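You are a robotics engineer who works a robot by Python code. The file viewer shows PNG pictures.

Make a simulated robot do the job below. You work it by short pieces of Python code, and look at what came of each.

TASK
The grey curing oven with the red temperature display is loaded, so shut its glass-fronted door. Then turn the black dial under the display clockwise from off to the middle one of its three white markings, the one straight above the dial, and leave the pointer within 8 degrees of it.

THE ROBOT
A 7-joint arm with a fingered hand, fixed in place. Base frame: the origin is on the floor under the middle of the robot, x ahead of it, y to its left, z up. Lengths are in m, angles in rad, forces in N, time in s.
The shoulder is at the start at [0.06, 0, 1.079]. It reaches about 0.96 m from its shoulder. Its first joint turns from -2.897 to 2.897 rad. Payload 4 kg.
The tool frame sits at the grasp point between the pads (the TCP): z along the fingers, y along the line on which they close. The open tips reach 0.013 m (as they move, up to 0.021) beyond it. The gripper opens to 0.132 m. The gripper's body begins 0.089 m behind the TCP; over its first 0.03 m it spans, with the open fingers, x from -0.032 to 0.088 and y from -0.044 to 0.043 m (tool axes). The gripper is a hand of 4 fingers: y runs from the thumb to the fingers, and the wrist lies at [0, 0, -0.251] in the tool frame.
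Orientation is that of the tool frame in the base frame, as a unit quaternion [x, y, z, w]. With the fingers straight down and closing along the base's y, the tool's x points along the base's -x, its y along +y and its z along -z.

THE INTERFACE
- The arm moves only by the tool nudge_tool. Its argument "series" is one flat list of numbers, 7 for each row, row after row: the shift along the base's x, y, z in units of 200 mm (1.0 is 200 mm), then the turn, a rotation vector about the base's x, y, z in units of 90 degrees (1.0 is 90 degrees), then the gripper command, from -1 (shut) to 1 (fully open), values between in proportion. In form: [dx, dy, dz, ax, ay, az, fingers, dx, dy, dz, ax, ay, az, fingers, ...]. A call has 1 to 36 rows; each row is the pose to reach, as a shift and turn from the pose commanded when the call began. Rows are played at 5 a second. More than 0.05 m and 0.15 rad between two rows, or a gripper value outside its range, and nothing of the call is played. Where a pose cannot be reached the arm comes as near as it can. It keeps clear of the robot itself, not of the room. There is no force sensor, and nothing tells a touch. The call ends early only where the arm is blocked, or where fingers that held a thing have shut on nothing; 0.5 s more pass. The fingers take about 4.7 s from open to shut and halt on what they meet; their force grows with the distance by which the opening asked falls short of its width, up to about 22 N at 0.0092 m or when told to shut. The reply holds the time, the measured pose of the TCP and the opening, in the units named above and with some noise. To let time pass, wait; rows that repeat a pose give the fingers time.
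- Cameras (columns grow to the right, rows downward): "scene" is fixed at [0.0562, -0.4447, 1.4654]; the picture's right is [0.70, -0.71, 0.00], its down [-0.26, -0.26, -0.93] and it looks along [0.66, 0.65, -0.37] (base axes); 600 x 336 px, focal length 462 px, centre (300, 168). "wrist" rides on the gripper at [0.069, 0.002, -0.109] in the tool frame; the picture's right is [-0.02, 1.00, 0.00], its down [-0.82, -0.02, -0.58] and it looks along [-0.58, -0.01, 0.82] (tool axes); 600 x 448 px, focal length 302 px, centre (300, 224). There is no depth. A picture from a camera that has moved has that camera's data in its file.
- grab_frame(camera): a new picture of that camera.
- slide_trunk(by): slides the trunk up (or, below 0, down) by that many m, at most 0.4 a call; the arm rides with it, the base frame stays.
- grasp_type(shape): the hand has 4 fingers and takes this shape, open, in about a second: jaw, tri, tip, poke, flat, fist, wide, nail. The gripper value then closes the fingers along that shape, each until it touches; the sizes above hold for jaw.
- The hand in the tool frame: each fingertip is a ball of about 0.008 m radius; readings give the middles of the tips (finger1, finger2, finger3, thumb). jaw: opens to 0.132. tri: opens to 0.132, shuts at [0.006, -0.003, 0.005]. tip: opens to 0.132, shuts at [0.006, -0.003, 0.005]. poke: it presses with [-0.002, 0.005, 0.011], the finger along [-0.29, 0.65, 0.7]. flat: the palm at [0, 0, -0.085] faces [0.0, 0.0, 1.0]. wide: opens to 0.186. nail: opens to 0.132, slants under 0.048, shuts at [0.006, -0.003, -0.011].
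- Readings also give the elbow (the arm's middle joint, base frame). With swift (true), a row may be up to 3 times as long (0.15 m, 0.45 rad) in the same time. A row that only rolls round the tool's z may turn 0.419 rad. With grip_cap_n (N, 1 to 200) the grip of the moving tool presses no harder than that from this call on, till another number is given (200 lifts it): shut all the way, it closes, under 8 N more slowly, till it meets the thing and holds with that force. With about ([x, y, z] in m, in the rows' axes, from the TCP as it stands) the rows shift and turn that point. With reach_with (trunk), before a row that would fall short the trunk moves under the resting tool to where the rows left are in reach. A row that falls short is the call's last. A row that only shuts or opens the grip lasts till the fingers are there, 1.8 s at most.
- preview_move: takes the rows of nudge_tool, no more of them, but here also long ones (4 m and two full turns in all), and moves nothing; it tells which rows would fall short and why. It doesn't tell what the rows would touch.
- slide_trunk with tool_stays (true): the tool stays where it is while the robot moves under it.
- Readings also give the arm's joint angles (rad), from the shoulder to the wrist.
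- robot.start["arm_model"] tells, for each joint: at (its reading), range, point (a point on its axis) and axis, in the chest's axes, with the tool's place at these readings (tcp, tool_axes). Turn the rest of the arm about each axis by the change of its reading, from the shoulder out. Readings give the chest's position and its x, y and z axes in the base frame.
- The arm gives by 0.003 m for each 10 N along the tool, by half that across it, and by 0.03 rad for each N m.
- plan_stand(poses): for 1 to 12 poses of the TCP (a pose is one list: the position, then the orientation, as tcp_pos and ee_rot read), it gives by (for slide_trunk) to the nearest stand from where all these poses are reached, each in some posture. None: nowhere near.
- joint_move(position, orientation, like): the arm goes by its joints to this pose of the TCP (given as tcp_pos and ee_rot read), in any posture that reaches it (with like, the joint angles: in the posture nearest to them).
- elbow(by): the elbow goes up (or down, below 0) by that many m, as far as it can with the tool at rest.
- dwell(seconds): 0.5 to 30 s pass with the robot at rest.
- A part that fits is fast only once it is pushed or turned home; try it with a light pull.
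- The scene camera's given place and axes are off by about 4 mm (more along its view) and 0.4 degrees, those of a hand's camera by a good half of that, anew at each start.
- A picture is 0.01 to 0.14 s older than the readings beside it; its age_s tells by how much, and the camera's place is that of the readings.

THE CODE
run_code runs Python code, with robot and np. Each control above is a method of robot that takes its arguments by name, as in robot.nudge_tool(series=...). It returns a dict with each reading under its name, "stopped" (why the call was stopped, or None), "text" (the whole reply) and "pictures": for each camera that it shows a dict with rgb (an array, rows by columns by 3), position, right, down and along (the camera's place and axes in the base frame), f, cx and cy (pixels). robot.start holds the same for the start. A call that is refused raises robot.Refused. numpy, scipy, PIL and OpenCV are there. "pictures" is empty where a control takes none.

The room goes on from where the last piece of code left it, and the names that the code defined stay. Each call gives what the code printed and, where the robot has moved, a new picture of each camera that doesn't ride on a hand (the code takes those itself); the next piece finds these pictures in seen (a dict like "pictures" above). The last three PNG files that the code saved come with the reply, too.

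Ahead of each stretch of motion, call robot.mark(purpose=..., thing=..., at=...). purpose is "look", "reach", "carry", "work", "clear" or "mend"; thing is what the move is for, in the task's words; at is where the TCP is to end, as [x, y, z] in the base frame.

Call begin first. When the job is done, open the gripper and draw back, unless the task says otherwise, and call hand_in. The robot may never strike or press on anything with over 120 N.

Request:
begin()

```text
The code runs in /workdir/runs/start0.
t: 0.0
tcp_pos: [0.4008, 0.1173, 1.2016]
ee_rot: [0.001, 1.0, 0.0, 0.0]
gripper_width: 0.1319
shape: jaw
fingertips: [[0.0176, 0.0741, 0.0047], [-0.0185, 0.0739, 0.0049], [-0.0182, -0.0736, 0.0054], [0.018, -0.0742, 0.0042]]
joint angles: [-0.183, -0.024, 0.143, 1.696, 0.003, 1.47, -1.246]
elbow: [0.0872, 0.0068, 1.4488]
trunk travel left (down, up): [-0.524, 0.066]
chest position: [0.0001, 0.0, 1.0786]
chest axes: [[1.0, 0.0004, -0.0001], [-0.0004, 1.0, -0.0001], [0.0001, 0.0001, 1.0]]
at 0 s; pictures: scene
```

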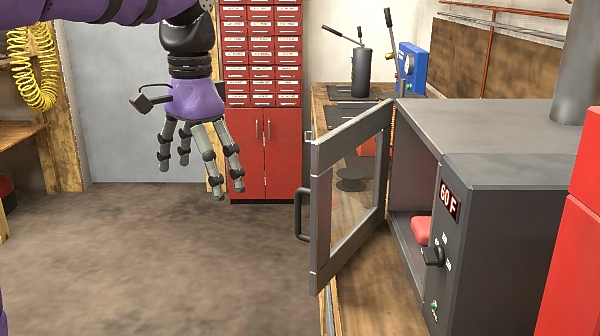

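```python
from PIL import Image
import json
print({k:v for k,v in robot.start.items() if k not in('pictures','text')})
s=robot.grab_frame(camera='scene')['pictures']['scene']
w=robot.grab_frame(camera='wrist')['pictures']['wrist']
for p in (s,w): print({k:v for k,v in p.items() if k!='rgb'})
Image.fromarray(s['rgb']).resize((1800,1008),Image.LANCZOS).save('s0.png')
Image.fromarray(w['rgb']).resize((1200,896),Image.LANCZOS).save('w0.png')
```

```text
{'stopped': None, 't': 0.0, 'tcp_pos': [0.4008, 0.1173, 1.2016], 'ee_rot': [0.001, 1.0, 0.0, 0.0], 'gripper_width': 0.1319, 'shape': 'jaw', 'fingertips': [[0.0176, 0.0741, 0.0047], [-0.0185, 0.0739, 0.0049], [-0.0182, -0.0736, 0.0054], [0.018, -0.0742, 0.0042]], 'joint angles': [-0.183, -0.024, 0.143, 1.696, 0.003, 1.47, -1.246], 'elbow': [0.0872, 0.0068, 1.4488], 'trunk travel left (down, up)': [-0.524, 0.066], 'chest position': [0.0001, 0.0, 1.0786], 'chest axes': [[1.0, 0.0004, -0.0001], [-0.0004, 1.0, -0.0001], [0.0001, 0.0001, 1.0]], 'arm_model': {'at': [-0.18274, -0.02443, 0.14312, 1.69576, 0.00349, 1.47009, -1.24564], 'range': [[-2.86234, 2.86234], [-1.46608, 2.05949], [-2.56563, 2.56563], [0.03491, 2.56563], [-2.86234, 2.86234], [-2.00713, 2.00713], [-3.00197, 3.00197]], 'point': [[0.0599, 0.0, -0.1654], [0.0599, -0.0001, 0.0002], [0.0572, -0.0006, 0.1111], [0.0864, 0.0103, 0.3706], [0.1896, 0.0453, 0.3973], [0.4014, 0.1167, 0.3748], [0.4015, 0.1167, 0.3048]], 'axis': [[0.0001, 0.0001, -1.0], [-0.1817, 0.9834, 0.0], [-0.0242, -0.0045, 0.9997], [-0.3201, 0.9474, -0.0035], [0.9427, 0.3182, -0.1003], [-0.3198, 0.9475, 0.0], [0.0002, 0.0001, -1.0]], 'slides': [False, False, False, False, False, False, False], 'tcp': [0.4015, 0.1168, 0.1235], 'tool_axes': [[-1.0, -0.0003, -0.0002], [-0.0003, 1.0, 0.0001], [0.0002, 0.0001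, -1.0]]}}
{'position': array([ 0.0562, -0.4447,  1.4654]), 'right': array([ 0.7042, -0.71  ,  0.    ]), 'down': array([-0.2649, -0.2627, -0.9278]), 'along': array([ 0.6588,  0.6533, -0.3731]), 'f': 461.6, 'cx': 300.0, 'cy': 168.0, 'age_s': 0.114}
{'position': array([0.3335, 0.1177, 1.3097]), 'right': array([0.0238, 0.9997, 0.0012]), 'down': array([ 0.815 , -0.0201,  0.579 ]), 'along': array([ 0.579 , -0.0127, -0.8153]), 'f': 301.9, 'cx': 300.0, 'cy': 224.0, 'age_s': 0.094}
at 0 s; pictures: s0.png, w0.png
```

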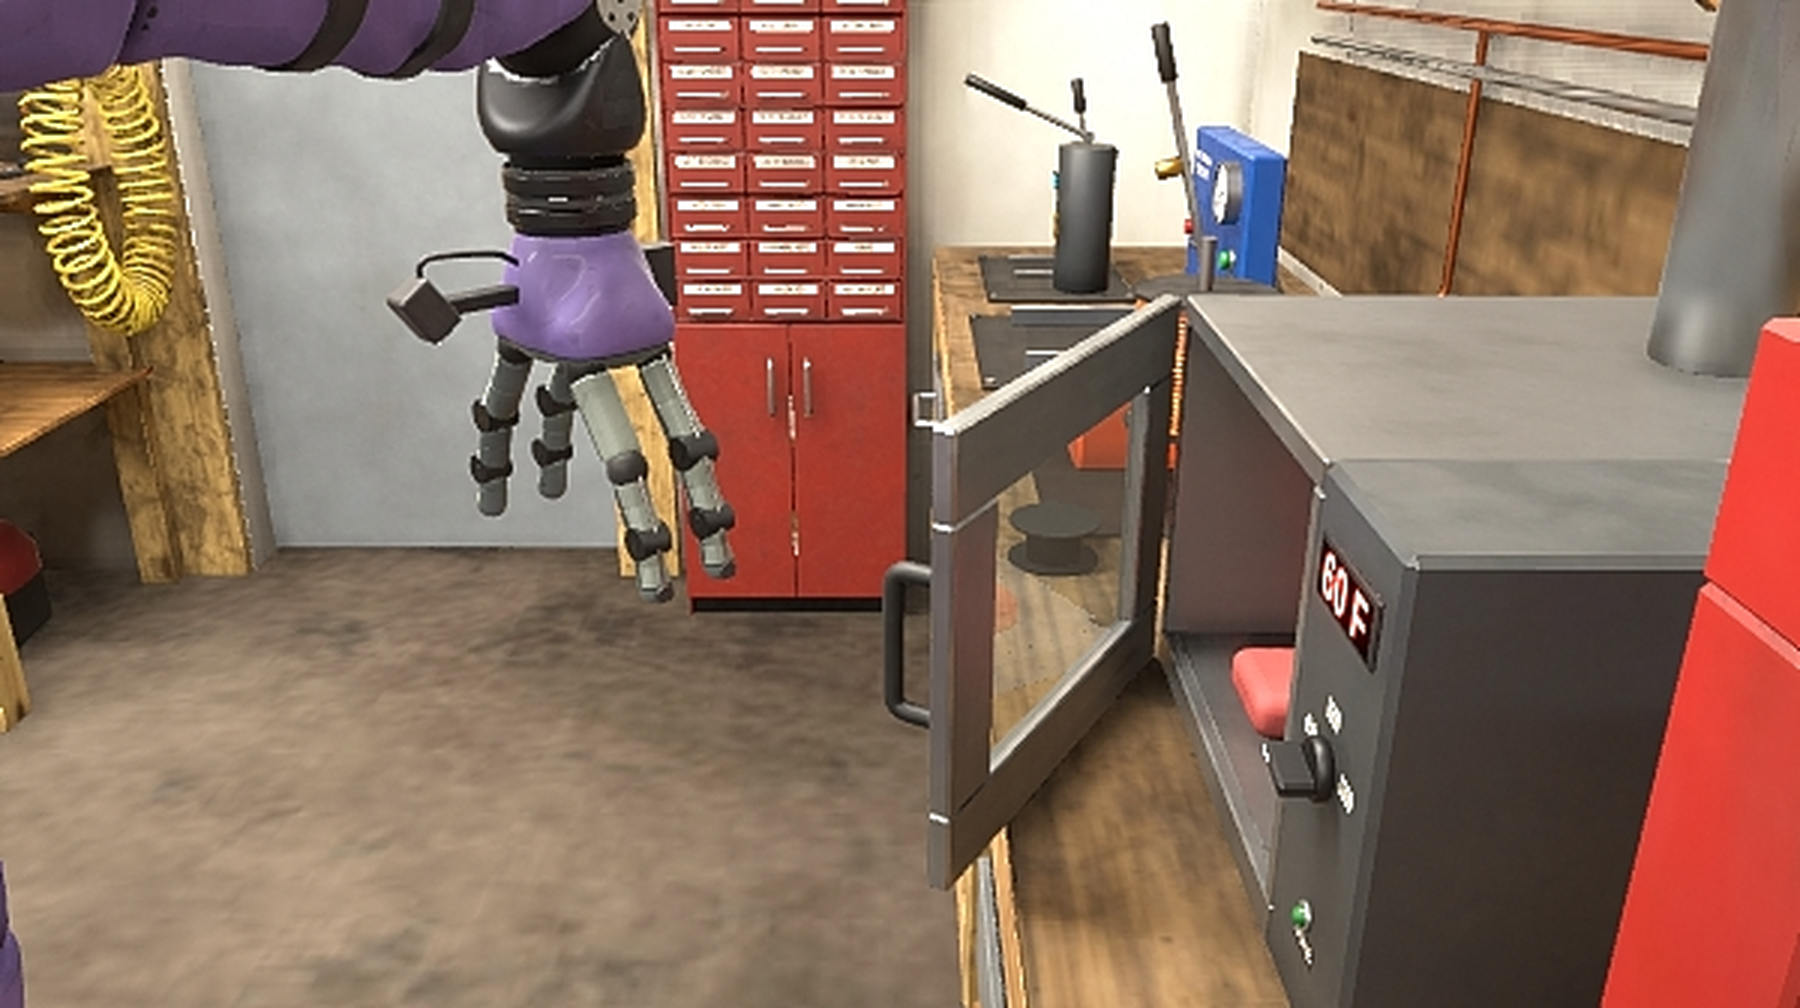

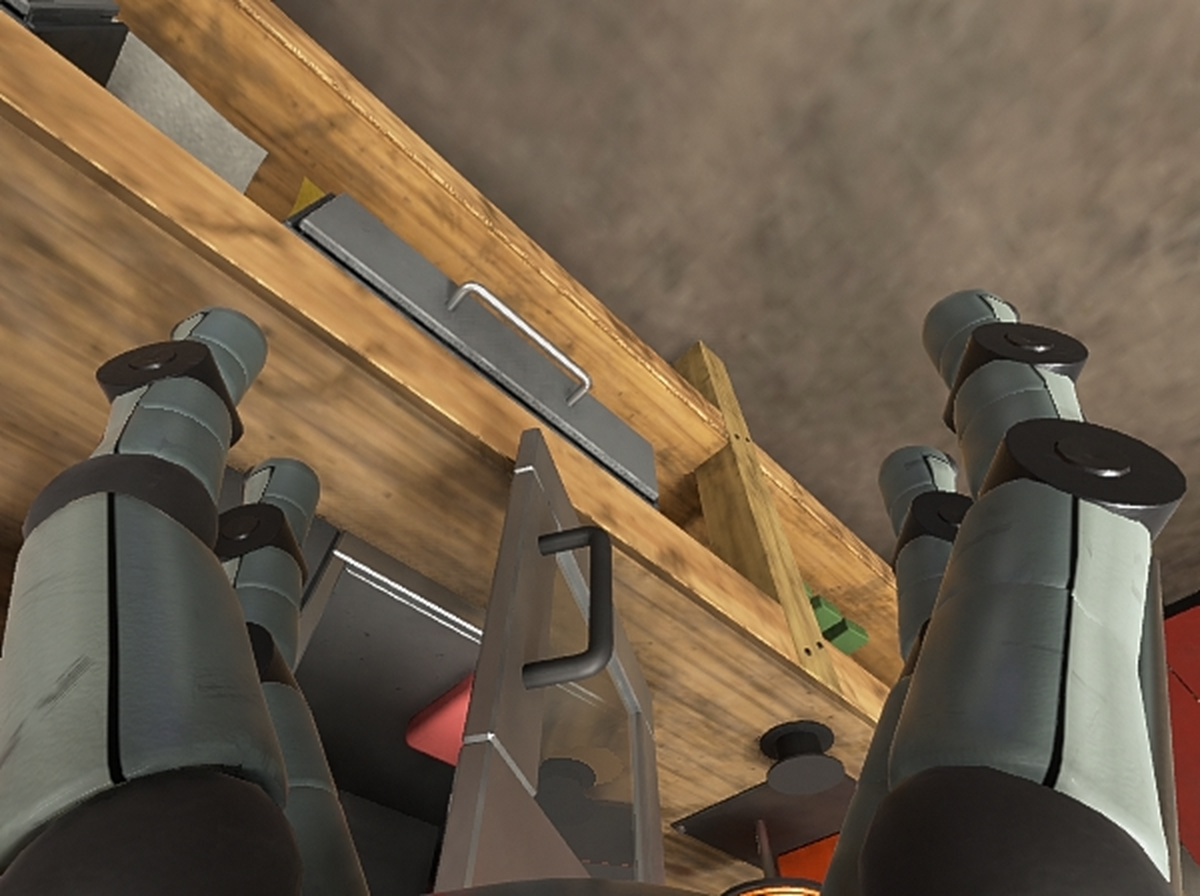

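```python
def ray(p,u,v):
    d=p['along']+p['right']*(u-p['cx'])/p['f']+p['down']*(v-p['cy'])/p['f']
    return np.array(p['position']),d/np.linalg.norm(d)
def tri(*obs):
    A=np.zeros((3,3));b=np.zeros(3);R=[]
    for p,u,v in obs:
        o,d=ray(p,u,v);M=np.eye(3)-np.outer(d,d);A+=M;b+=M@o;R.append((o,M))
    x=np.linalg.solve(A,b)
    return x,[round(float(np.linalg.norm(M@(x-o))),4) for o,M in R]
def proj(p,X):
    d=np.array(X)-p['position'];z=d@p['along']
    return np.array([p['cx']+p['f']*(d@p['right'])/z,p['cy']+p['f']*(d@p['down'])/z])
def onplane(p,u,v,n,c):
    o,d=ray(p,u,v);n=np.array(n);return o+d*(c-o@n)/(d@n)
from PIL import ImageDraw
def crop(p,box,k,name,grid=True):
    im=Image.fromarray(p['rgb']).crop(box).resize(((box[2]-box[0])*k,(box[3]-box[1])*k),Image.BICUBIC)
    if grid:
        d=ImageDraw.Draw(im)
        for x in range(-(-box[0]//10)*10,box[2],10):
            d.line([((x-box[0])*k,0),((x-box[0])*k,8)],fill='yellow');d.text(((x-box[0])*k+2,8),str(x),fill='yellow')
        for y in range(-(-box[1]//10)*10,box[3],10):
            d.line([(0,(y-box[1])*k),(8,(y-box[1])*k)],fill='yellow');d.text((10,(y-box[1])*k-4),str(y),fill='yellow')
    im.save(name)
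np.set_printoptions(precision=4,suppress=True)
for n,a,b in [('upper seam',(942,527),(478,738)),('lower seam',(938,819),(524,470)),('bottom',(938,888),(532,430)),('h top',(897,577),(598,660)),('h bot',(895,706),(598,538))]:
    print(n,tri((s,a[0]/3,a[1]/3),(w,b[0]/2,b[1]/2)))
crop(s,(280,85,410,305),6,'a.png');crop(s,(390,140,490,336),7,'b.png');crop(w,(130,190,360,448),5,'c.png')
```

```text
upper seam (array([0.5972, 0.056 , 1.1587]), [0.0037, 0.0037])
lower seam (array([0.599 , 0.0567, 0.9565]), [0.0031, 0.0031])
bottom (array([0.6005, 0.0575, 0.9019]), [0.0028, 0.0028])
h top (array([0.6162, 0.1103, 1.1038]), [0.0048, 0.0048])
h bot (array([0.6151, 0.1106, 1.0106]), [0.0042, 0.0042])
at 0 s; pictures: a.png, b.png, c.png
```

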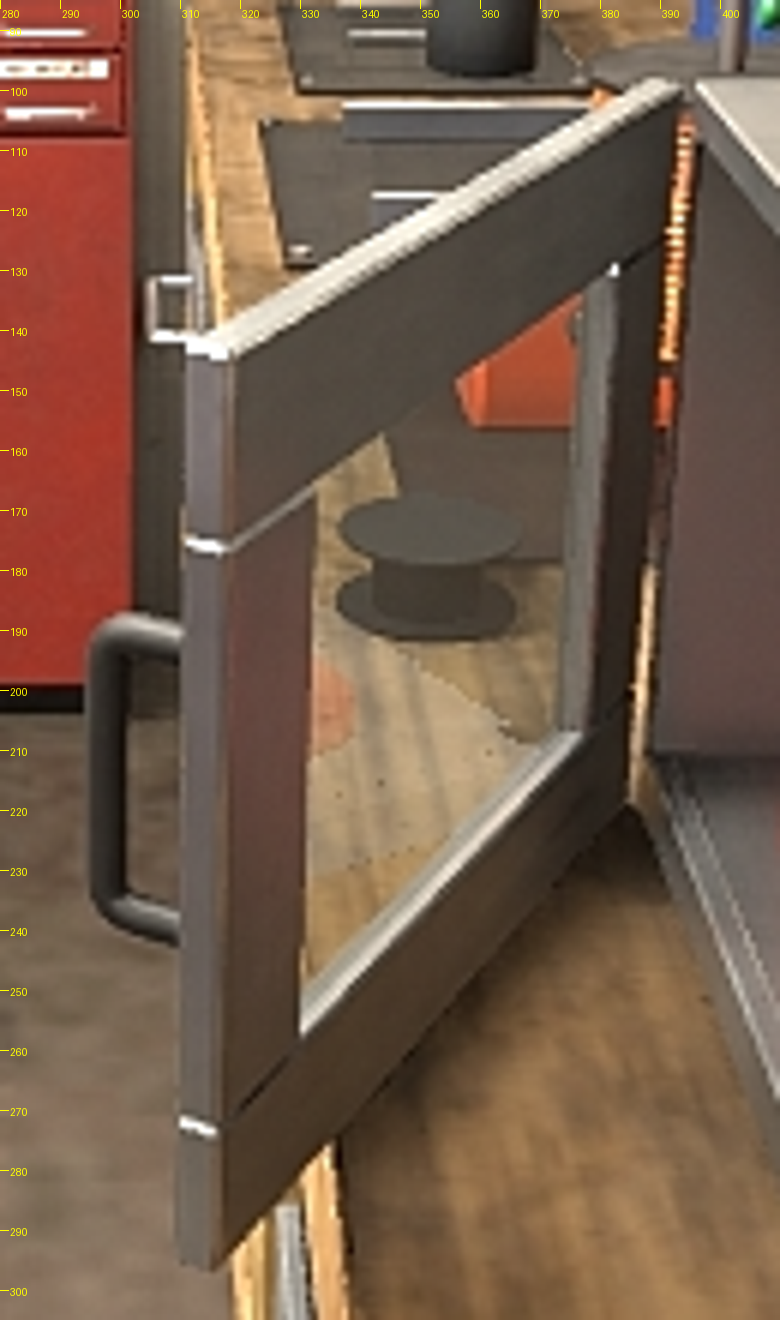

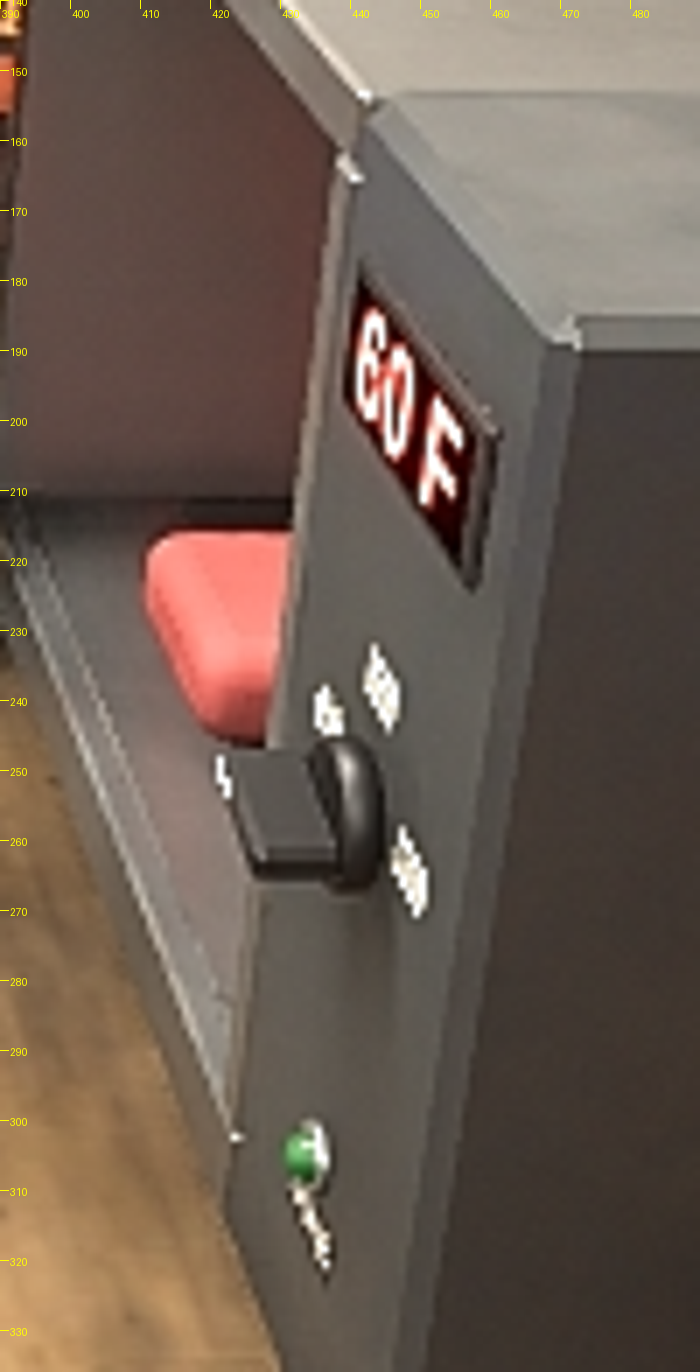

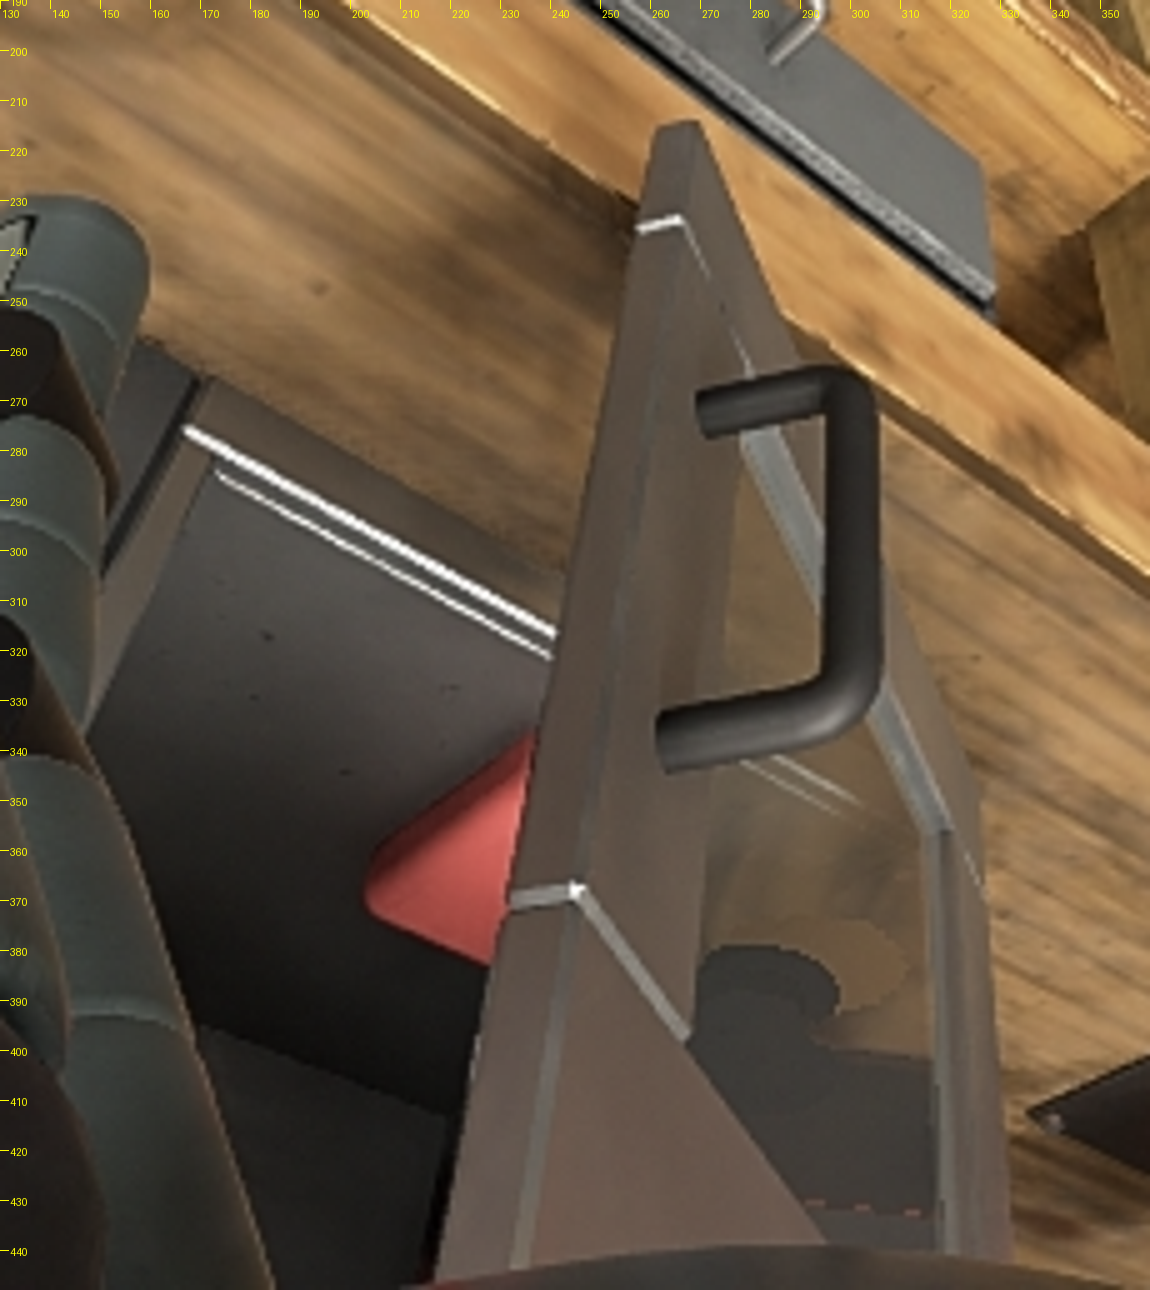

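```python
# top of door at free edge
o,d=ray(s,314.5,142.5); t=(np.array([0.598,0.056])-o[:2])@d[:2]/(d[:2]@d[:2]); print('door top',o+t*d)
zt=(o+t*d)[2]
for n,uv in dict(door_free=(314.5,142.5),door_hinge=(391,98.5),oven_fl=(396,98.8),oven_seam=(442.5,153.5),oven_fr=(470,188),oven_r2=(567,187),oven_l2=(552,99.5),seam2=(575,153.5)).items():
    print(n,onplane(s,*uv,[0,0,1],zt))
print('sill corner',tri((s,423.6,302.3),(w,167,276)))
print('bottom corner',tri((s,422,313),(w,171,265.5)))
for n,uv in dict(door_bot_free=(316,296.5),door_bot_hinge=(385,218.5)).items():
    print(n,onplane(s,*uv,[0,0,1],0.902))
for n,uv in dict(door_bot_free=(269.5,214),door_bot_hinge=(326,348),ob=(171,265.5),ob2=(242,308)).items():
    print(n,onplane(w,*uv,[0,0,1],0.902))
for n,uv in dict(seam_free=(266,234),seam_hinge=(326.5,367)).items():
    print(n,onplane(w,*uv,[0,0,1],0.9565))
for n,uv in dict(a=(167,276),b=(241,317)).items():
    print(n,onplane(w,*uv,[0,0,1],0.92))
```

```text
door top [0.5969 0.0571 1.2152]
door_free [0.5969 0.0571 1.2152]
door_hinge [0.954  0.148  1.2152]
oven_fl [0.9597 0.1381 1.2152]
oven_seam [ 0.6996 -0.1229  1.2152]
oven_fr [ 0.6051 -0.2144  1.2152]
oven_r2 [ 0.6982 -0.3037  1.2152]
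oven_l2 [ 1.2068 -0.1209  1.2152]
seam2 [ 0.8467 -0.2712  1.2152]
sill corner (array([ 0.7032, -0.1217,  0.9306]), [0.0041, 0.0041])
bottom corner (array([ 0.7007, -0.1221,  0.9076]), [0.0034, 0.0034])
door_bot_free [0.6   0.051 0.902]
door_bot_hinge [0.9578 0.1415 0.902 ]
door_bot_free [0.602  0.0625 0.902 ]
door_bot_hinge [0.9802 0.1637 0.902 ]
ob [ 0.7105 -0.1274  0.902 ]
ob2 [ 0.8326 -0.0133  0.902 ]
seam_free [0.6011 0.0618 0.9565]
seam_hinge [0.965  0.1605 0.9565]
a [ 0.7193 -0.1308  0.92  ]
b [ 0.8383 -0.0133  0.92  ]
at 0 s; pictures: none, as the robot has not moved
```

```python
from scipy.spatial.transform import Rotation as Ro, Slerp
N=np.array([-1,1,0])/2**.5; RT=np.array([-1,-1,0])/2**.5; UP=np.array([0,0,1.])
cF=N@np.array([0.6996,-0.1229,0])
for n,uv,off in [('dial base',(440.5,256),0),('m1',(436.8,242),0),('m2',(444.5,238.3),0),('m3',(448.5,264.5),0),('green',(434,305),0),('ptr',(421.8,251),0.03),('bar r',(426.5,264),0.03)]:
    X=onplane(s,*uv,N,cF+off);print(n,X,X@RT)
cmdP=np.array(robot.start['tcp_pos']);cmdR=Ro.from_quat(robot.start['ee_rot'])
def g_of(wd): return float(np.clip(wd/0.066-1,-1,1))
def rows(poses):
    out=[]
    for P,R,wd in poses:
        out+=list((P-cmdP)/0.2)+list((R*cmdR.inv()).as_rotvec()/(np.pi/2))+[g_of(wd)]
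    return [float(x) for x in out]
def play(poses,**k):
    global cmdP,cmdR,last
    last=robot.nudge_tool(series=rows(poses),**k)
    print(last['text'])
    if last['stopped'] is None: cmdP,cmdR=poses[-1][0].copy(),poses[-1][1]
    else: cmdP,cmdR=np.array(last['tcp_pos']),Ro.from_quat(last['ee_rot'])
    print('cmd',cmdP,'err',np.array(last['tcp_pos'])-cmdP,np.degrees((Ro.from_quat(last['ee_rot'])*cmdR.inv()).as_rotvec()))
    return last
R1=Ro.from_matrix(np.array([RT,-UP,-N]).T)
H=np.array([0.955,0.147,0])
def push_pose(a,gap=0.0,r=0.32,z=1.186):
    # a: door opening in degrees
    th=np.radians(225-a);d=np.array([np.cos(th),np.sin(th),0]);n=np.array([d[1],-d[0],0])
    tip=H+d*(r+0.018)+n*(0.008+0.008+gap)+UP*z
    return tip-R1.apply([0.018,0,0.005])
print(push_pose(31,0.03),push_pose(31),push_pose(0))
ease=lambda t:t*t*(3-2*t)
P1=push_pose(31,0.035)
n=20;sl=Slerp([0,1],Ro.concatenate([cmdR,R1]))
C=(cmdP+P1)/2+np.array([0.02,0.06,0])
appr=[((1-e)**2*cmdP+2*e*(1-e)*C+e*e*P1,sl(e),0.014) for e in [ease((i+1)/n) for i in range(n)]]
push=[(push_pose(a),R1,0.014) for a in np.linspace(31,0,6)]
D=onplane(s,440.5,256,N,cF)
rest=[(push_pose(0,0.08),R1,.04),(D+N*0.1,R1,.04),(D+N*0.025,R1,.04),(D+N*0.025,Ro.from_rotvec(-N*np.pi/2)*R1,.04)]
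print(robot.preview_move(series=rows(appr+push+rest))['text'])
```

```text
dial base [ 0.6636 -0.1589  1.0593] -0.3569443582600045
m1 [ 0.6816 -0.1409  1.0698] -0.382323912073571
m2 [ 0.6586 -0.1639  1.096 ] -0.3497884254128833
m3 [ 0.6365 -0.186   1.0689] -0.3184916738424568
green [ 0.6637 -0.1588  0.9633] -0.3569654912215048
ptr [ 0.6444 -0.1357  1.0669] -0.35973369949268363
bar r [ 0.6227 -0.1574  1.0629] -0.32906340633960235
[0.6251 0.1261 1.186 ] [0.6324 0.097  1.186 ] [ 0.7139 -0.0644  1.186 ]
every row is in reach
fingertips at the last pose, as now bent (base frame): [[0.703, -0.093, 1.041], [0.703, -0.093, 1.077], [0.598, -0.198, 1.078], [0.598, -0.198, 1.042]]
at 0 s; pictures: scene
```

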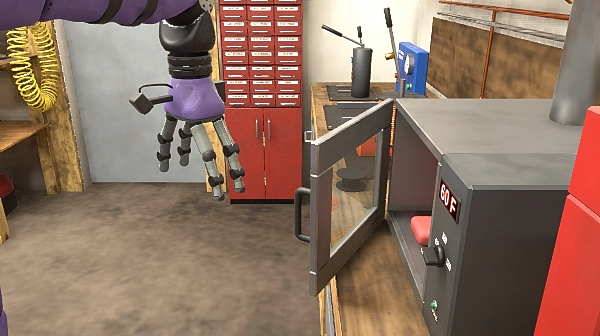

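```python
am=robot.start['arm_model'];chest=np.array(robot.start['chest position'])
def fk(q):
    R=Ro.identity();t=np.zeros(3);pts=[]
    for i in range(7):
        p=np.array(am['point'][i]);a=np.array(am['axis'][i]);a=a/np.linalg.norm(a)
        pts.append(R.apply(p)+t+chest)
        Ri=Ro.from_rotvec(a*(q[i]-am['at'][i]));t=t+R.apply(p-Ri.apply(p));R=R*Ri
    return R.apply(am['tcp'])+t+chest,R*Ro.from_matrix(np.array(am['tool_axes']).T),pts
def ik(q,P,R):
    q=np.array(q,float)
    for it in range(30):
        p,r,_=fk(q);e=np.r_[P-p,0.3*(R*r.inv()).as_rotvec()]
        if np.linalg.norm(e)<1e-4:break
        J=np.zeros((6,7))
        for i in range(7):
            dq=q.copy();dq[i]+=1e-4;p2,r2,_=fk(dq);J[:,i]=np.r_[p2-p,0.3*(r2*r.inv()).as_rotvec()]/1e-4
        q+=J.T@np.linalg.solve(J@J.T+1e-5*np.eye(6),e)
    return q
q=robot.start['joint angles'];pp,pr=cmdP,cmdR
for P,R,_ in appr+push+rest:
    q=ik(q,P,R);pts=fk(q)[2];print(P,round(np.linalg.norm(P-pp),3),round((R*pr.inv()).magnitude(),3),q.round(2),pts[3].round(2),pts[5].round(2));pp,pr=P,R
```

```text
[0.4027 0.1183 1.2015] 0.002 0.012 [-0.19 -0.02  0.15  1.69 -0.01  1.47 -1.24] [0.09 0.01 1.45] [0.4  0.12 1.45]
[0.4081 0.1209 1.2012] 0.006 0.036 [-0.2  -0.01  0.16  1.68 -0.04  1.47 -1.22] [0.09 0.01 1.45] [0.4  0.13 1.45]
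[0.4166 0.125  1.2007] 0.009 0.056 [-0.22  0.02  0.18  1.66 -0.1   1.47 -1.19] [0.1  0.02 1.45] [0.41 0.15 1.45]
[0.4277 0.1299 1.2   ] 0.012 0.074 [-0.25  0.05  0.21  1.63 -0.18  1.47 -1.16] [0.11 0.02 1.45] [0.41 0.17 1.45]
[0.4409 0.1353 1.1992] 0.014 0.09 [-0.28  0.09  0.23  1.6  -0.27  1.48 -1.12] [0.12 0.03 1.44] [0.41 0.19 1.44]
[0.4558 0.1406 1.1982] 0.016 0.103 [-0.32  0.14  0.25  1.57 -0.38  1.49 -1.09] [0.14 0.04 1.44] [0.42 0.22 1.43]
[0.4718 0.1454 1.1972] 0.017 0.113 [-0.36  0.19  0.27  1.54 -0.5   1.5  -1.06] [0.15 0.05 1.44] [0.42 0.24 1.42]
[0.4885 0.1495 1.1961] 0.017 0.121 [-0.41  0.23  0.28  1.52 -0.62  1.52 -1.04] [0.17 0.06 1.43] [0.42 0.27 1.41]
[0.5054 0.1524 1.195 ] 0.017 0.126 [-0.45  0.28  0.28  1.52 -0.74  1.53 -1.02] [0.18 0.07 1.42] [0.43 0.29 1.39]
[0.5223 0.1541 1.1938] 0.017 0.128 [-0.49  0.32  0.27  1.52 -0.86  1.54 -1.  ] [0.19 0.08 1.42] [0.43 0.31 1.37]
[0.5388 0.1545 1.1926] 0.016 0.128 [-0.52  0.36  0.26  1.53 -0.98  1.54 -0.99] [0.2  0.09 1.41] [0.43 0.32 1.35]
[0.5545 0.1535 1.1915] 0.016 0.126 [-0.55  0.4   0.24  1.56 -1.1   1.54 -0.98] [0.21 0.1  1.41] [0.43 0.33 1.32]
[0.5691 0.1514 1.1904] 0.015 0.121 [-0.57  0.43  0.22  1.59 -1.21  1.54 -0.96] [0.21 0.11 1.4 ] [0.43 0.33 1.3 ]
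[0.5825 0.1483 1.1894] 0.014 0.113 [-0.58  0.46  0.2   1.62 -1.32  1.53 -0.94] [0.22 0.11 1.39] [0.43 0.33 1.27]
[0.5943 0.1447 1.1884] 0.012 0.103 [-0.59  0.48  0.17  1.66 -1.41  1.53 -0.92] [0.22 0.12 1.39] [0.44 0.33 1.25]
[0.6044 0.1407 1.1876] 0.011 0.09 [-0.6   0.5   0.15  1.69 -1.5   1.53 -0.9 ] [0.23 0.12 1.39] [0.44 0.33 1.23]
[0.6126 0.137  1.1869] 0.009 0.074 [-0.6   0.52  0.13  1.72 -1.57  1.53 -0.88] [0.23 0.13 1.38] [0.44 0.32 1.21]
[0.6187 0.1339 1.1864] 0.007 0.056 [-0.6   0.53  0.11  1.74 -1.63  1.53 -0.86] [0.24 0.13 1.38] [0.44 0.31 1.2 ]
[0.6226 0.1317 1.1861] 0.004 0.036 [-0.6   0.54  0.1   1.75 -1.66  1.53 -0.85] [0.24 0.13 1.38] [0.45 0.31 1.19]
[0.6239 0.131  1.186 ] 0.002 0.012 [-0.6   0.54  0.09  1.76 -1.67  1.53 -0.85] [0.24 0.13 1.38] [0.45 0.31 1.19]
[0.6324 0.097  1.186 ] 0.035 0.0 [-0.55  0.51  0.07  1.81 -1.71  1.47 -0.82] [0.24 0.11 1.38] [0.45 0.27 1.19]
[0.6415 0.0616 1.186 ] 0.037 0.0 [-0.5   0.49  0.04  1.85 -1.76  1.41 -0.79] [0.24 0.1  1.39] [0.46 0.24 1.19]
[0.6543 0.0273 1.186 ] 0.037 0.0 [-0.44  0.47  0.02  1.87 -1.81  1.34 -0.77] [0.24 0.09 1.39] [0.48 0.2  1.19]
[ 0.6708 -0.0054  1.186 ] 0.037 0.0 [-0.39  0.48 -0.01  1.87 -1.86  1.28 -0.75] [0.25 0.08 1.39] [0.49 0.17 1.19]
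[ 0.6908 -0.0361  1.186 ] 0.037 0.0 [-0.33  0.5  -0.04  1.83 -1.91  1.21 -0.75] [0.26 0.07 1.39] [0.51 0.14 1.19]
[ 0.7139 -0.0644  1.186 ] 0.037 0.0 [-0.28  0.53 -0.06  1.78 -1.95  1.15 -0.75] [0.27 0.06 1.38] [0.54 0.11 1.19]
[ 0.6573 -0.0079  1.186 ] 0.08 0.0 [-0.4   0.45 -0.01  1.92 -1.86  1.29 -0.73] [0.24 0.07 1.4 ] [0.48 0.17 1.19]
[ 0.5929 -0.0881  1.0593] 0.163 0.0 [-0.32  0.59 -0.09  2.26 -2.08  1.38 -0.23] [0.29 0.07 1.37] [0.42 0.09 1.06]
[ 0.646  -0.1412  1.0593] 0.075 0.0 [-0.21  0.65 -0.15  2.12 -2.21  1.26 -0.25] [0.31 0.05 1.35] [0.47 0.04 1.06]
[ 0.646  -0.1412  1.0593] 0.0 1.571 [ 0.01  0.65  0.12  2.12 -2.25  1.38  1.23] [0.31 0.   1.35] [0.47 0.04 1.06]
at 0 s; pictures: none, as the robot has not moved
```

```python
robot.mark(purpose='reach',thing='glass-fronted door of the curing oven',at=[float(x) for x in P1])
play(appr)
s1=robot.grab_frame(camera='scene')['pictures']['scene']
w1=robot.grab_frame(camera='wrist')['pictures']['wrist']
Image.fromarray(w1['rgb']).resize((1200,896),Image.LANCZOS).save('w1.png')
crop(s1,(180,40,480,320),4,'a.png')
```

```text
t: 4.7
tcp_pos: [0.624, 0.1321, 1.1868]
ee_rot: [0.272, -0.652, 0.654, -0.27]
gripper_width: 0.0141
shape: jaw
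fingertips: [[0.0171, 0.0143, 0.005], [-0.0181, 0.0155, 0.0054], [-0.018, -0.0157, 0.0055], [0.018, -0.0159, 0.0058]]
joint angles: [-0.614, 0.543, 0.079, 1.749, -1.67, 1.522, -0.855]
elbow: [0.2373, 0.1299, 1.3771]
joints allow a turn about the tool's z of: [3.84, -2.094]
trunk travel left (down, up): [-0.524, 0.066]
chest position: [0.0005, 0.0001, 1.0787]
chest axes: [[1.0, 0.0008, 0.0], [-0.0008, 1.0, -0.0001], [0.0, 0.0001, 1.0]]
cmd [0.6239 0.131  1.186 ] err [0.0001 0.0011 0.0008] [-0.2118  0.0877  0.0776]
at 5 s; pictures: scene, w1.png, a.png
```

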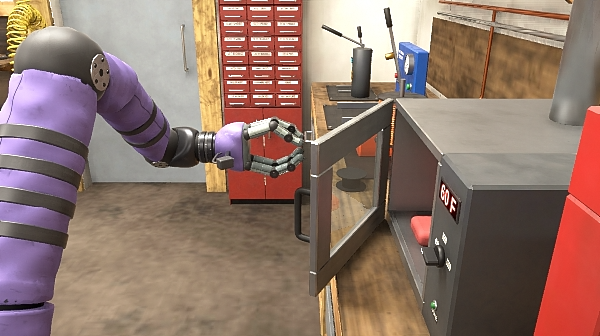

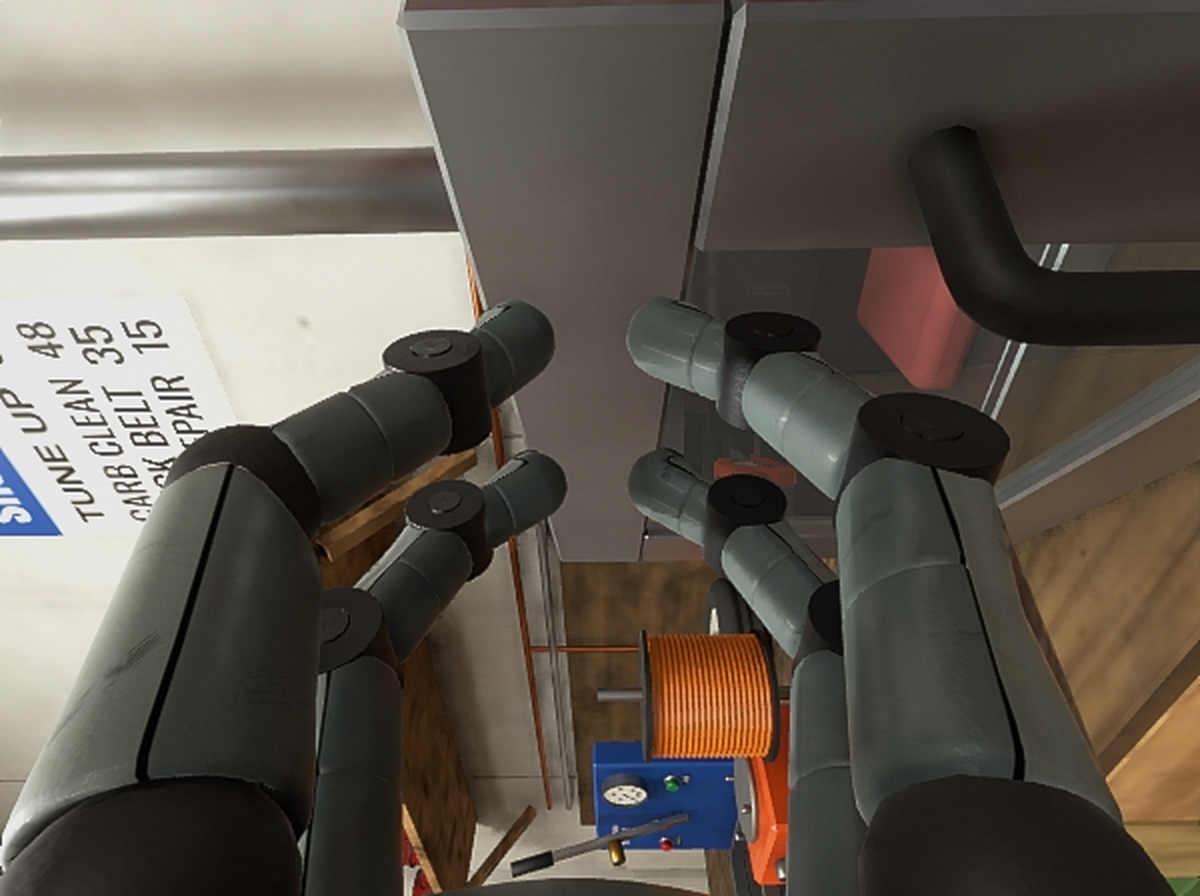

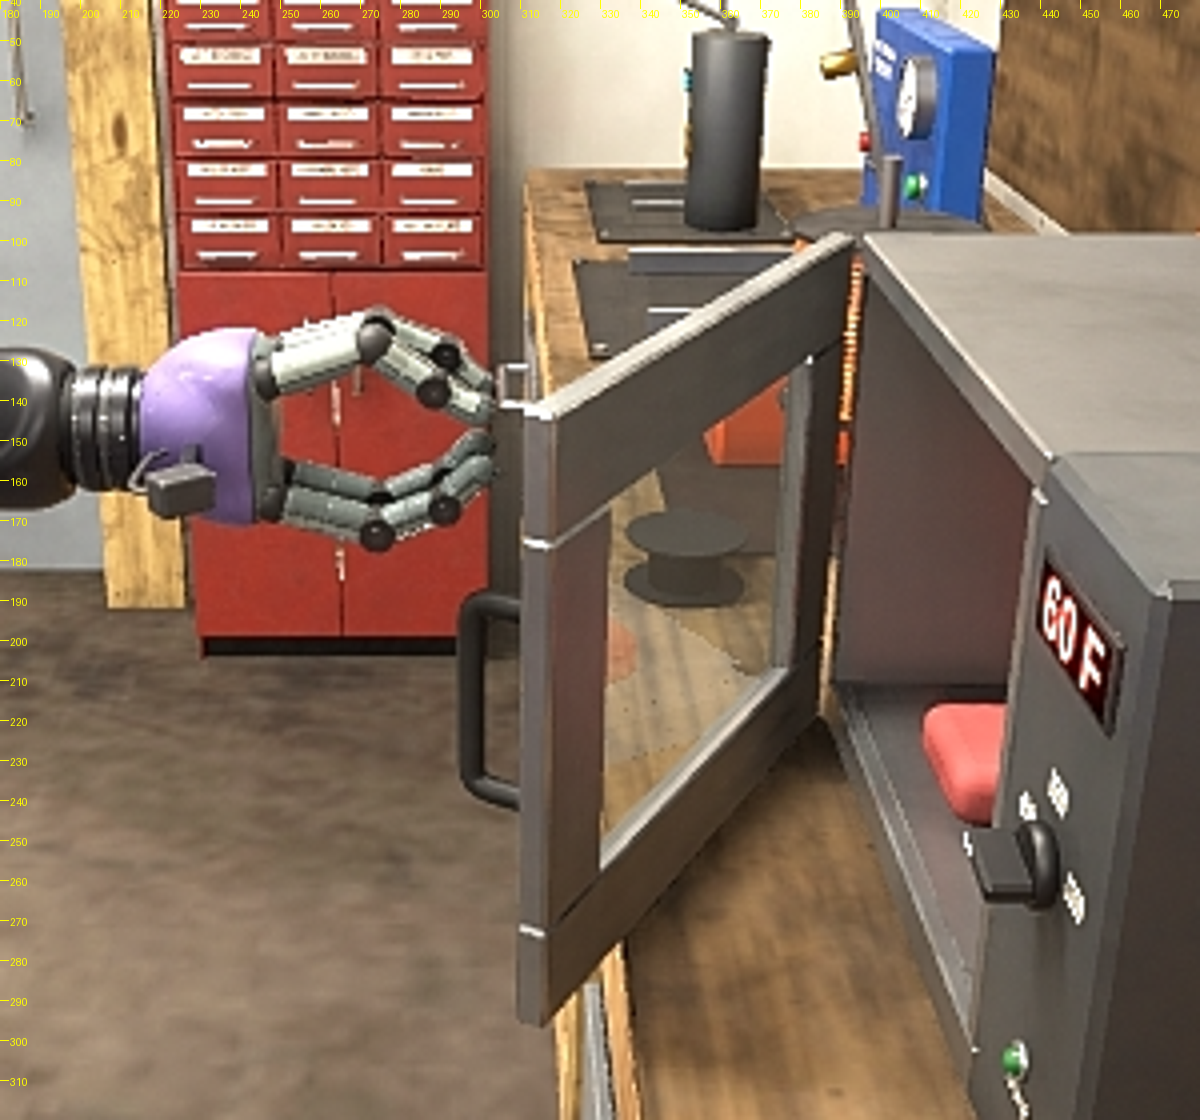

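```python
print('seam outer',tri((w1,368,8),(w,245.5,368)),tri((w1,368,8),(s,311.5,175)))
print('hinge top',tri((w1,281,281),(s,389,98)))
key=[P1]+[push_pose(a) for a in np.linspace(31,0,63)]
key=np.array(key);L=np.r_[0,np.cumsum(np.linalg.norm(np.diff(key,axis=0),axis=1))]
n=20
path=[(np.array([np.interp(ease((i+1)/n)*L[-1],L,key[:,j]) for j in range(3)]),R1,0.014) for i in range(n)]
robot.mark(purpose='work',thing='glass-fronted door of the curing oven',at=[float(x) for x in path[-1][0]])
play(path)
s2=robot.grab_frame(camera='scene')['pictures']['scene']
w2=robot.grab_frame(camera='wrist')['pictures']['wrist']
Image.fromarray(w2['rgb']).resize((1200,896),Image.LANCZOS).save('w1.png')
crop(s2,(330,80,490,336),5,'a.png')
```

```text
seam outer (array([0.5982, 0.0615, 1.1603]), [0.0012, 0.0012]) (array([0.5958, 0.0617, 1.1574]), [0.0024, 0.0024])
hinge top (array([0.9679, 0.1658, 1.2164]), [0.0056, 0.0056])
t: 8.9
tcp_pos: [0.7132, -0.0616, 1.1849]
ee_rot: [0.272, -0.652, 0.653, -0.271]
gripper_width: 0.0143
shape: jaw
fingertips: [[0.0171, 0.0143, 0.005], [-0.0181, 0.0155, 0.0054], [-0.018, -0.0157, 0.0055], [0.018, -0.0159, 0.0058]]
joint angles: [-0.305, 0.529, -0.089, 1.778, -1.939, 1.136, -0.747]
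elbow: [0.2691, 0.063, 1.3801]
joints allow a turn about the tool's z of: [3.84, -2.269]
trunk travel left (down, up): [-0.524, 0.066]
chest position: [0.0005, 0.0005, 1.0787]
chest axes: [[1.0, 0.0001, 0.0005], [-0.0001, 1.0, -0.0005], [-0.0005, 0.0005, 1.0]]
cmd [ 0.7139 -0.0644  1.186 ] err [-0.0007  0.0028 -0.0011] [-0.1059  0.0439  0.1836]
at 9 s; pictures: scene, w1.png, a.png
```

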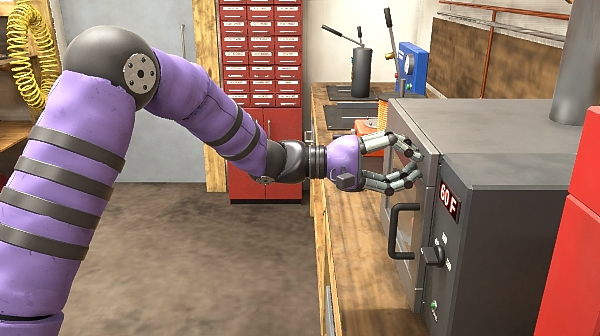

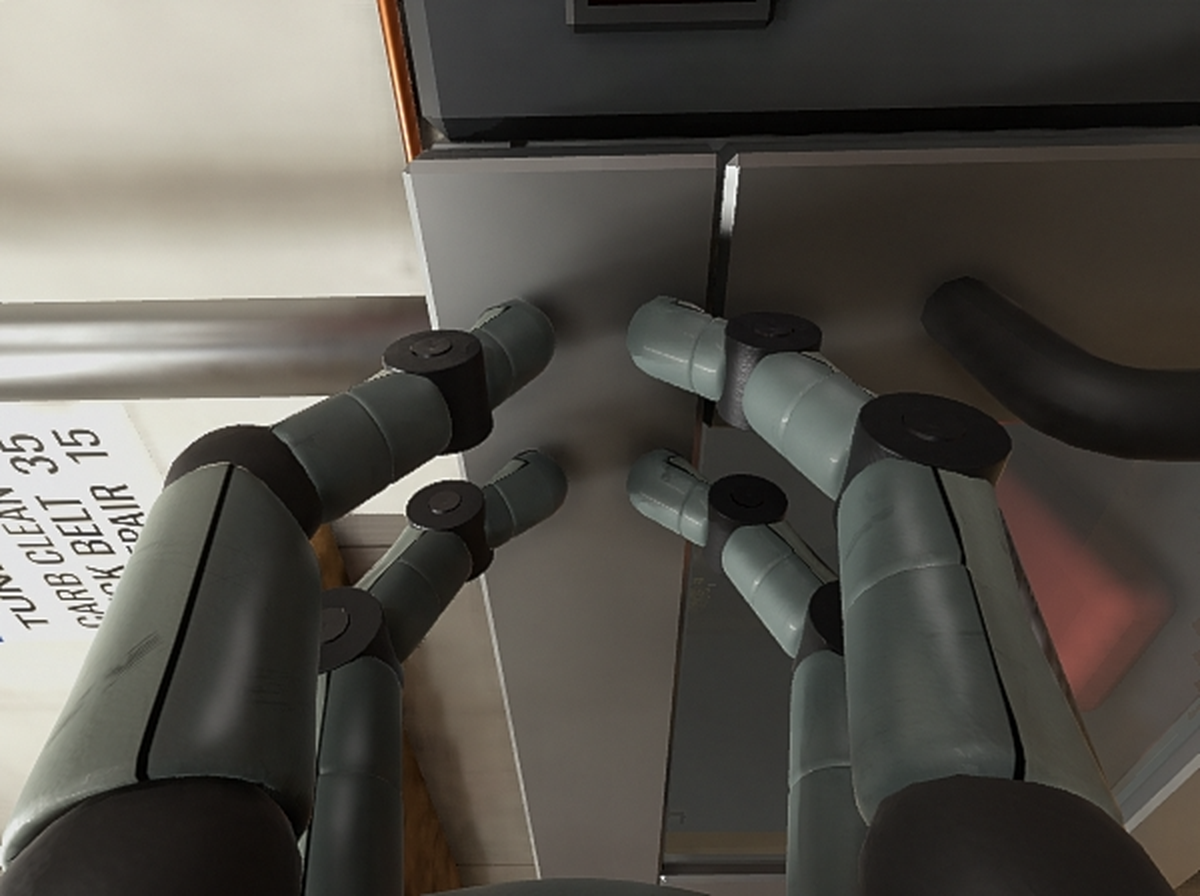

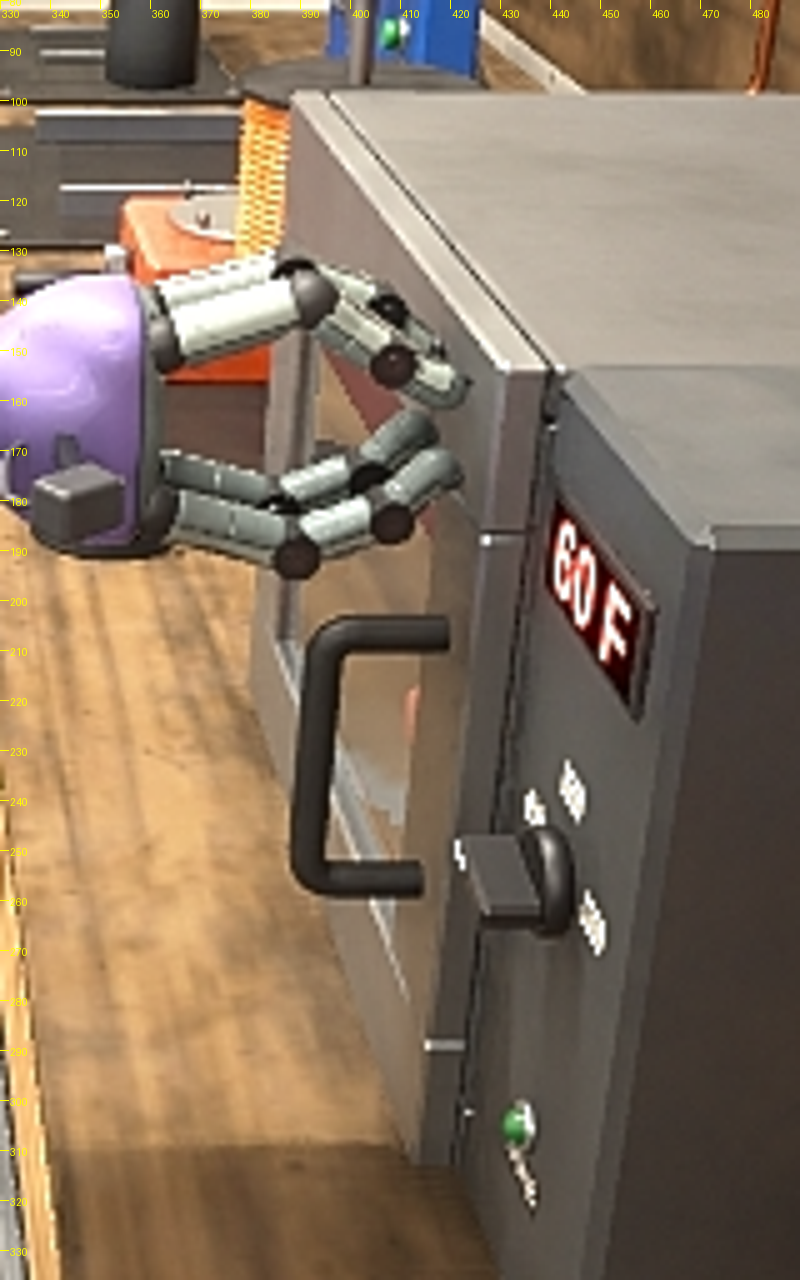

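```python
def avg(cam,n=6):
    ps=[robot.grab_frame(camera=cam) for _ in range(n)]
    p=dict(ps[-1]['pictures'][cam]);p['rgb']=np.mean([q['pictures'][cam]['rgb'] for q in ps],axis=0).astype(np.uint8)
    for k in('position','right','down','along'):p[k]=np.mean([q['pictures'][cam][k] for q in ps],axis=0)
    print(ps[-1]['text'][:200])
    return p
s2=avg('scene')
crop(s2,(380,90,460,195),11,'a.png')
g=s2['rgb'].mean(2)
for v in range(101,153,6):
    u0=int(396+(v-99)*(440-396)/(153-99));seg=g[v,u0-4:u0+5];print(v,u0,seg.round())
```

```text
taken
101 397 [201. 205. 208. 149. 120. 224. 197. 190. 190.]
107 402 [206. 208. 216. 162. 119. 211. 194. 193. 192.]
113 407 [210. 211. 222. 165. 114. 213. 200. 188. 186.]
119 412 [205. 209. 224. 164. 105. 207. 196. 183. 184.]
125 417 [209. 210. 222. 173. 112. 212. 188. 178. 182.]
131 422 [201. 203. 212. 138. 115. 216. 194. 182. 185.]
137 426 [197. 197. 201. 211. 140. 125. 223. 211. 182.]
143 431 [206. 209. 212. 223. 139. 111. 205. 194. 181.]
149 436 [204. 205. 213. 226. 116. 112. 208. 200. 178.]
at 9 s; pictures: a.png
```

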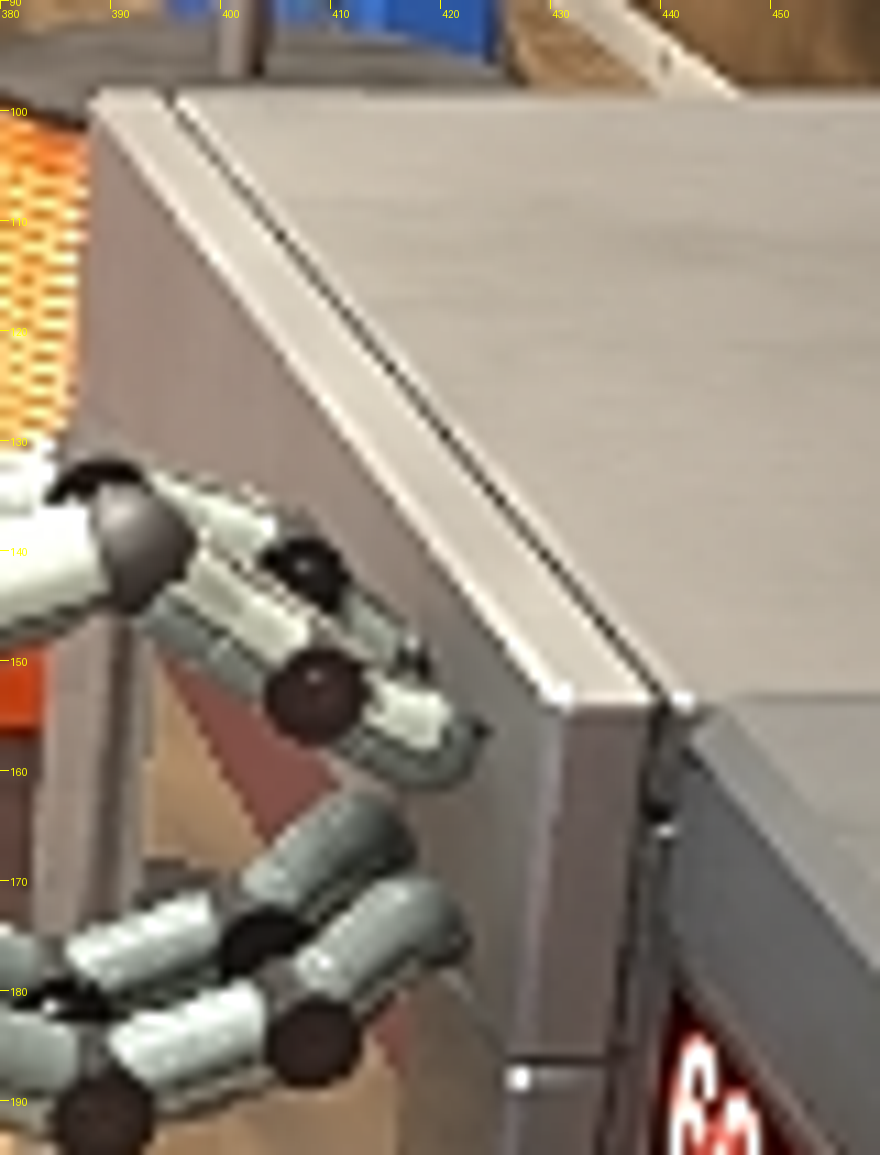

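```python
def OV(rt,nn,z): return RT*rt+N*(cF+nn)+UP*z
def toOV(X): return np.array([X@RT,X@N-cF,X[2]])
B=[cmdP.copy(),OV(-0.45,0.10,1.19),OV(-0.35,0.125,1.13),OV(-0.350,0.08,1.063)]
n=14
bez=lambda e:(1-e)**3*B[0]+3*e*(1-e)**2*B[1]+3*e*e*(1-e)*B[2]+e**3*B[3]
path=[(bez(ease((i+1)/n)),R1,0.014 if i<3 else 0.044) for i in range(n)]
robot.mark(purpose='reach',thing='black dial under the display',at=[float(x) for x in B[3]])
play(path)
s3=avg('scene');w3=avg('wrist')
Image.fromarray(w3['rgb']).resize((1200,896),Image.LANCZOS).save('w1.png')
crop(s3,(330,80,490,336),5,'a.png')
crop(w3,(210,60,390,240),6,'b.png')
```

```text
t: 12.2
tcp_pos: [0.6035, -0.1071, 1.0641]
ee_rot: [0.271, -0.652, 0.655, -0.269]
gripper_width: 0.0438
shape: jaw
fingertips: [[0.0185, 0.0302, 0.0059], [-0.018, 0.0298, 0.0051], [-0.017, -0.0303, 0.0047], [0.0179, -0.0304, 0.0052]]
joint angles: [-0.272, 0.585, -0.096, 2.244, -2.131, 1.356, -0.239]
elbow: [0.2888, 0.0618, 1.3666]
joints allow a turn about the tool's z of: [3.84, -4.189]
trunk travel left (down, up): [-0.524, 0.066]
chest position: [-0.0001, 0.0005, 1.0789]
chest axes: [[1.0, -0.0001, -0.0002], [0.0001, 1.0, 0.0], [0.0002, 0.0, 1.0]]
cmd [ 0.6022 -0.1072  1.063 ] err [0.0013 0.0001 0.0011] [-0.2866  0.0567 -0.1031]
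taken
taken
at 12 s; pictures: scene, w1.png, a.png, b.png
```

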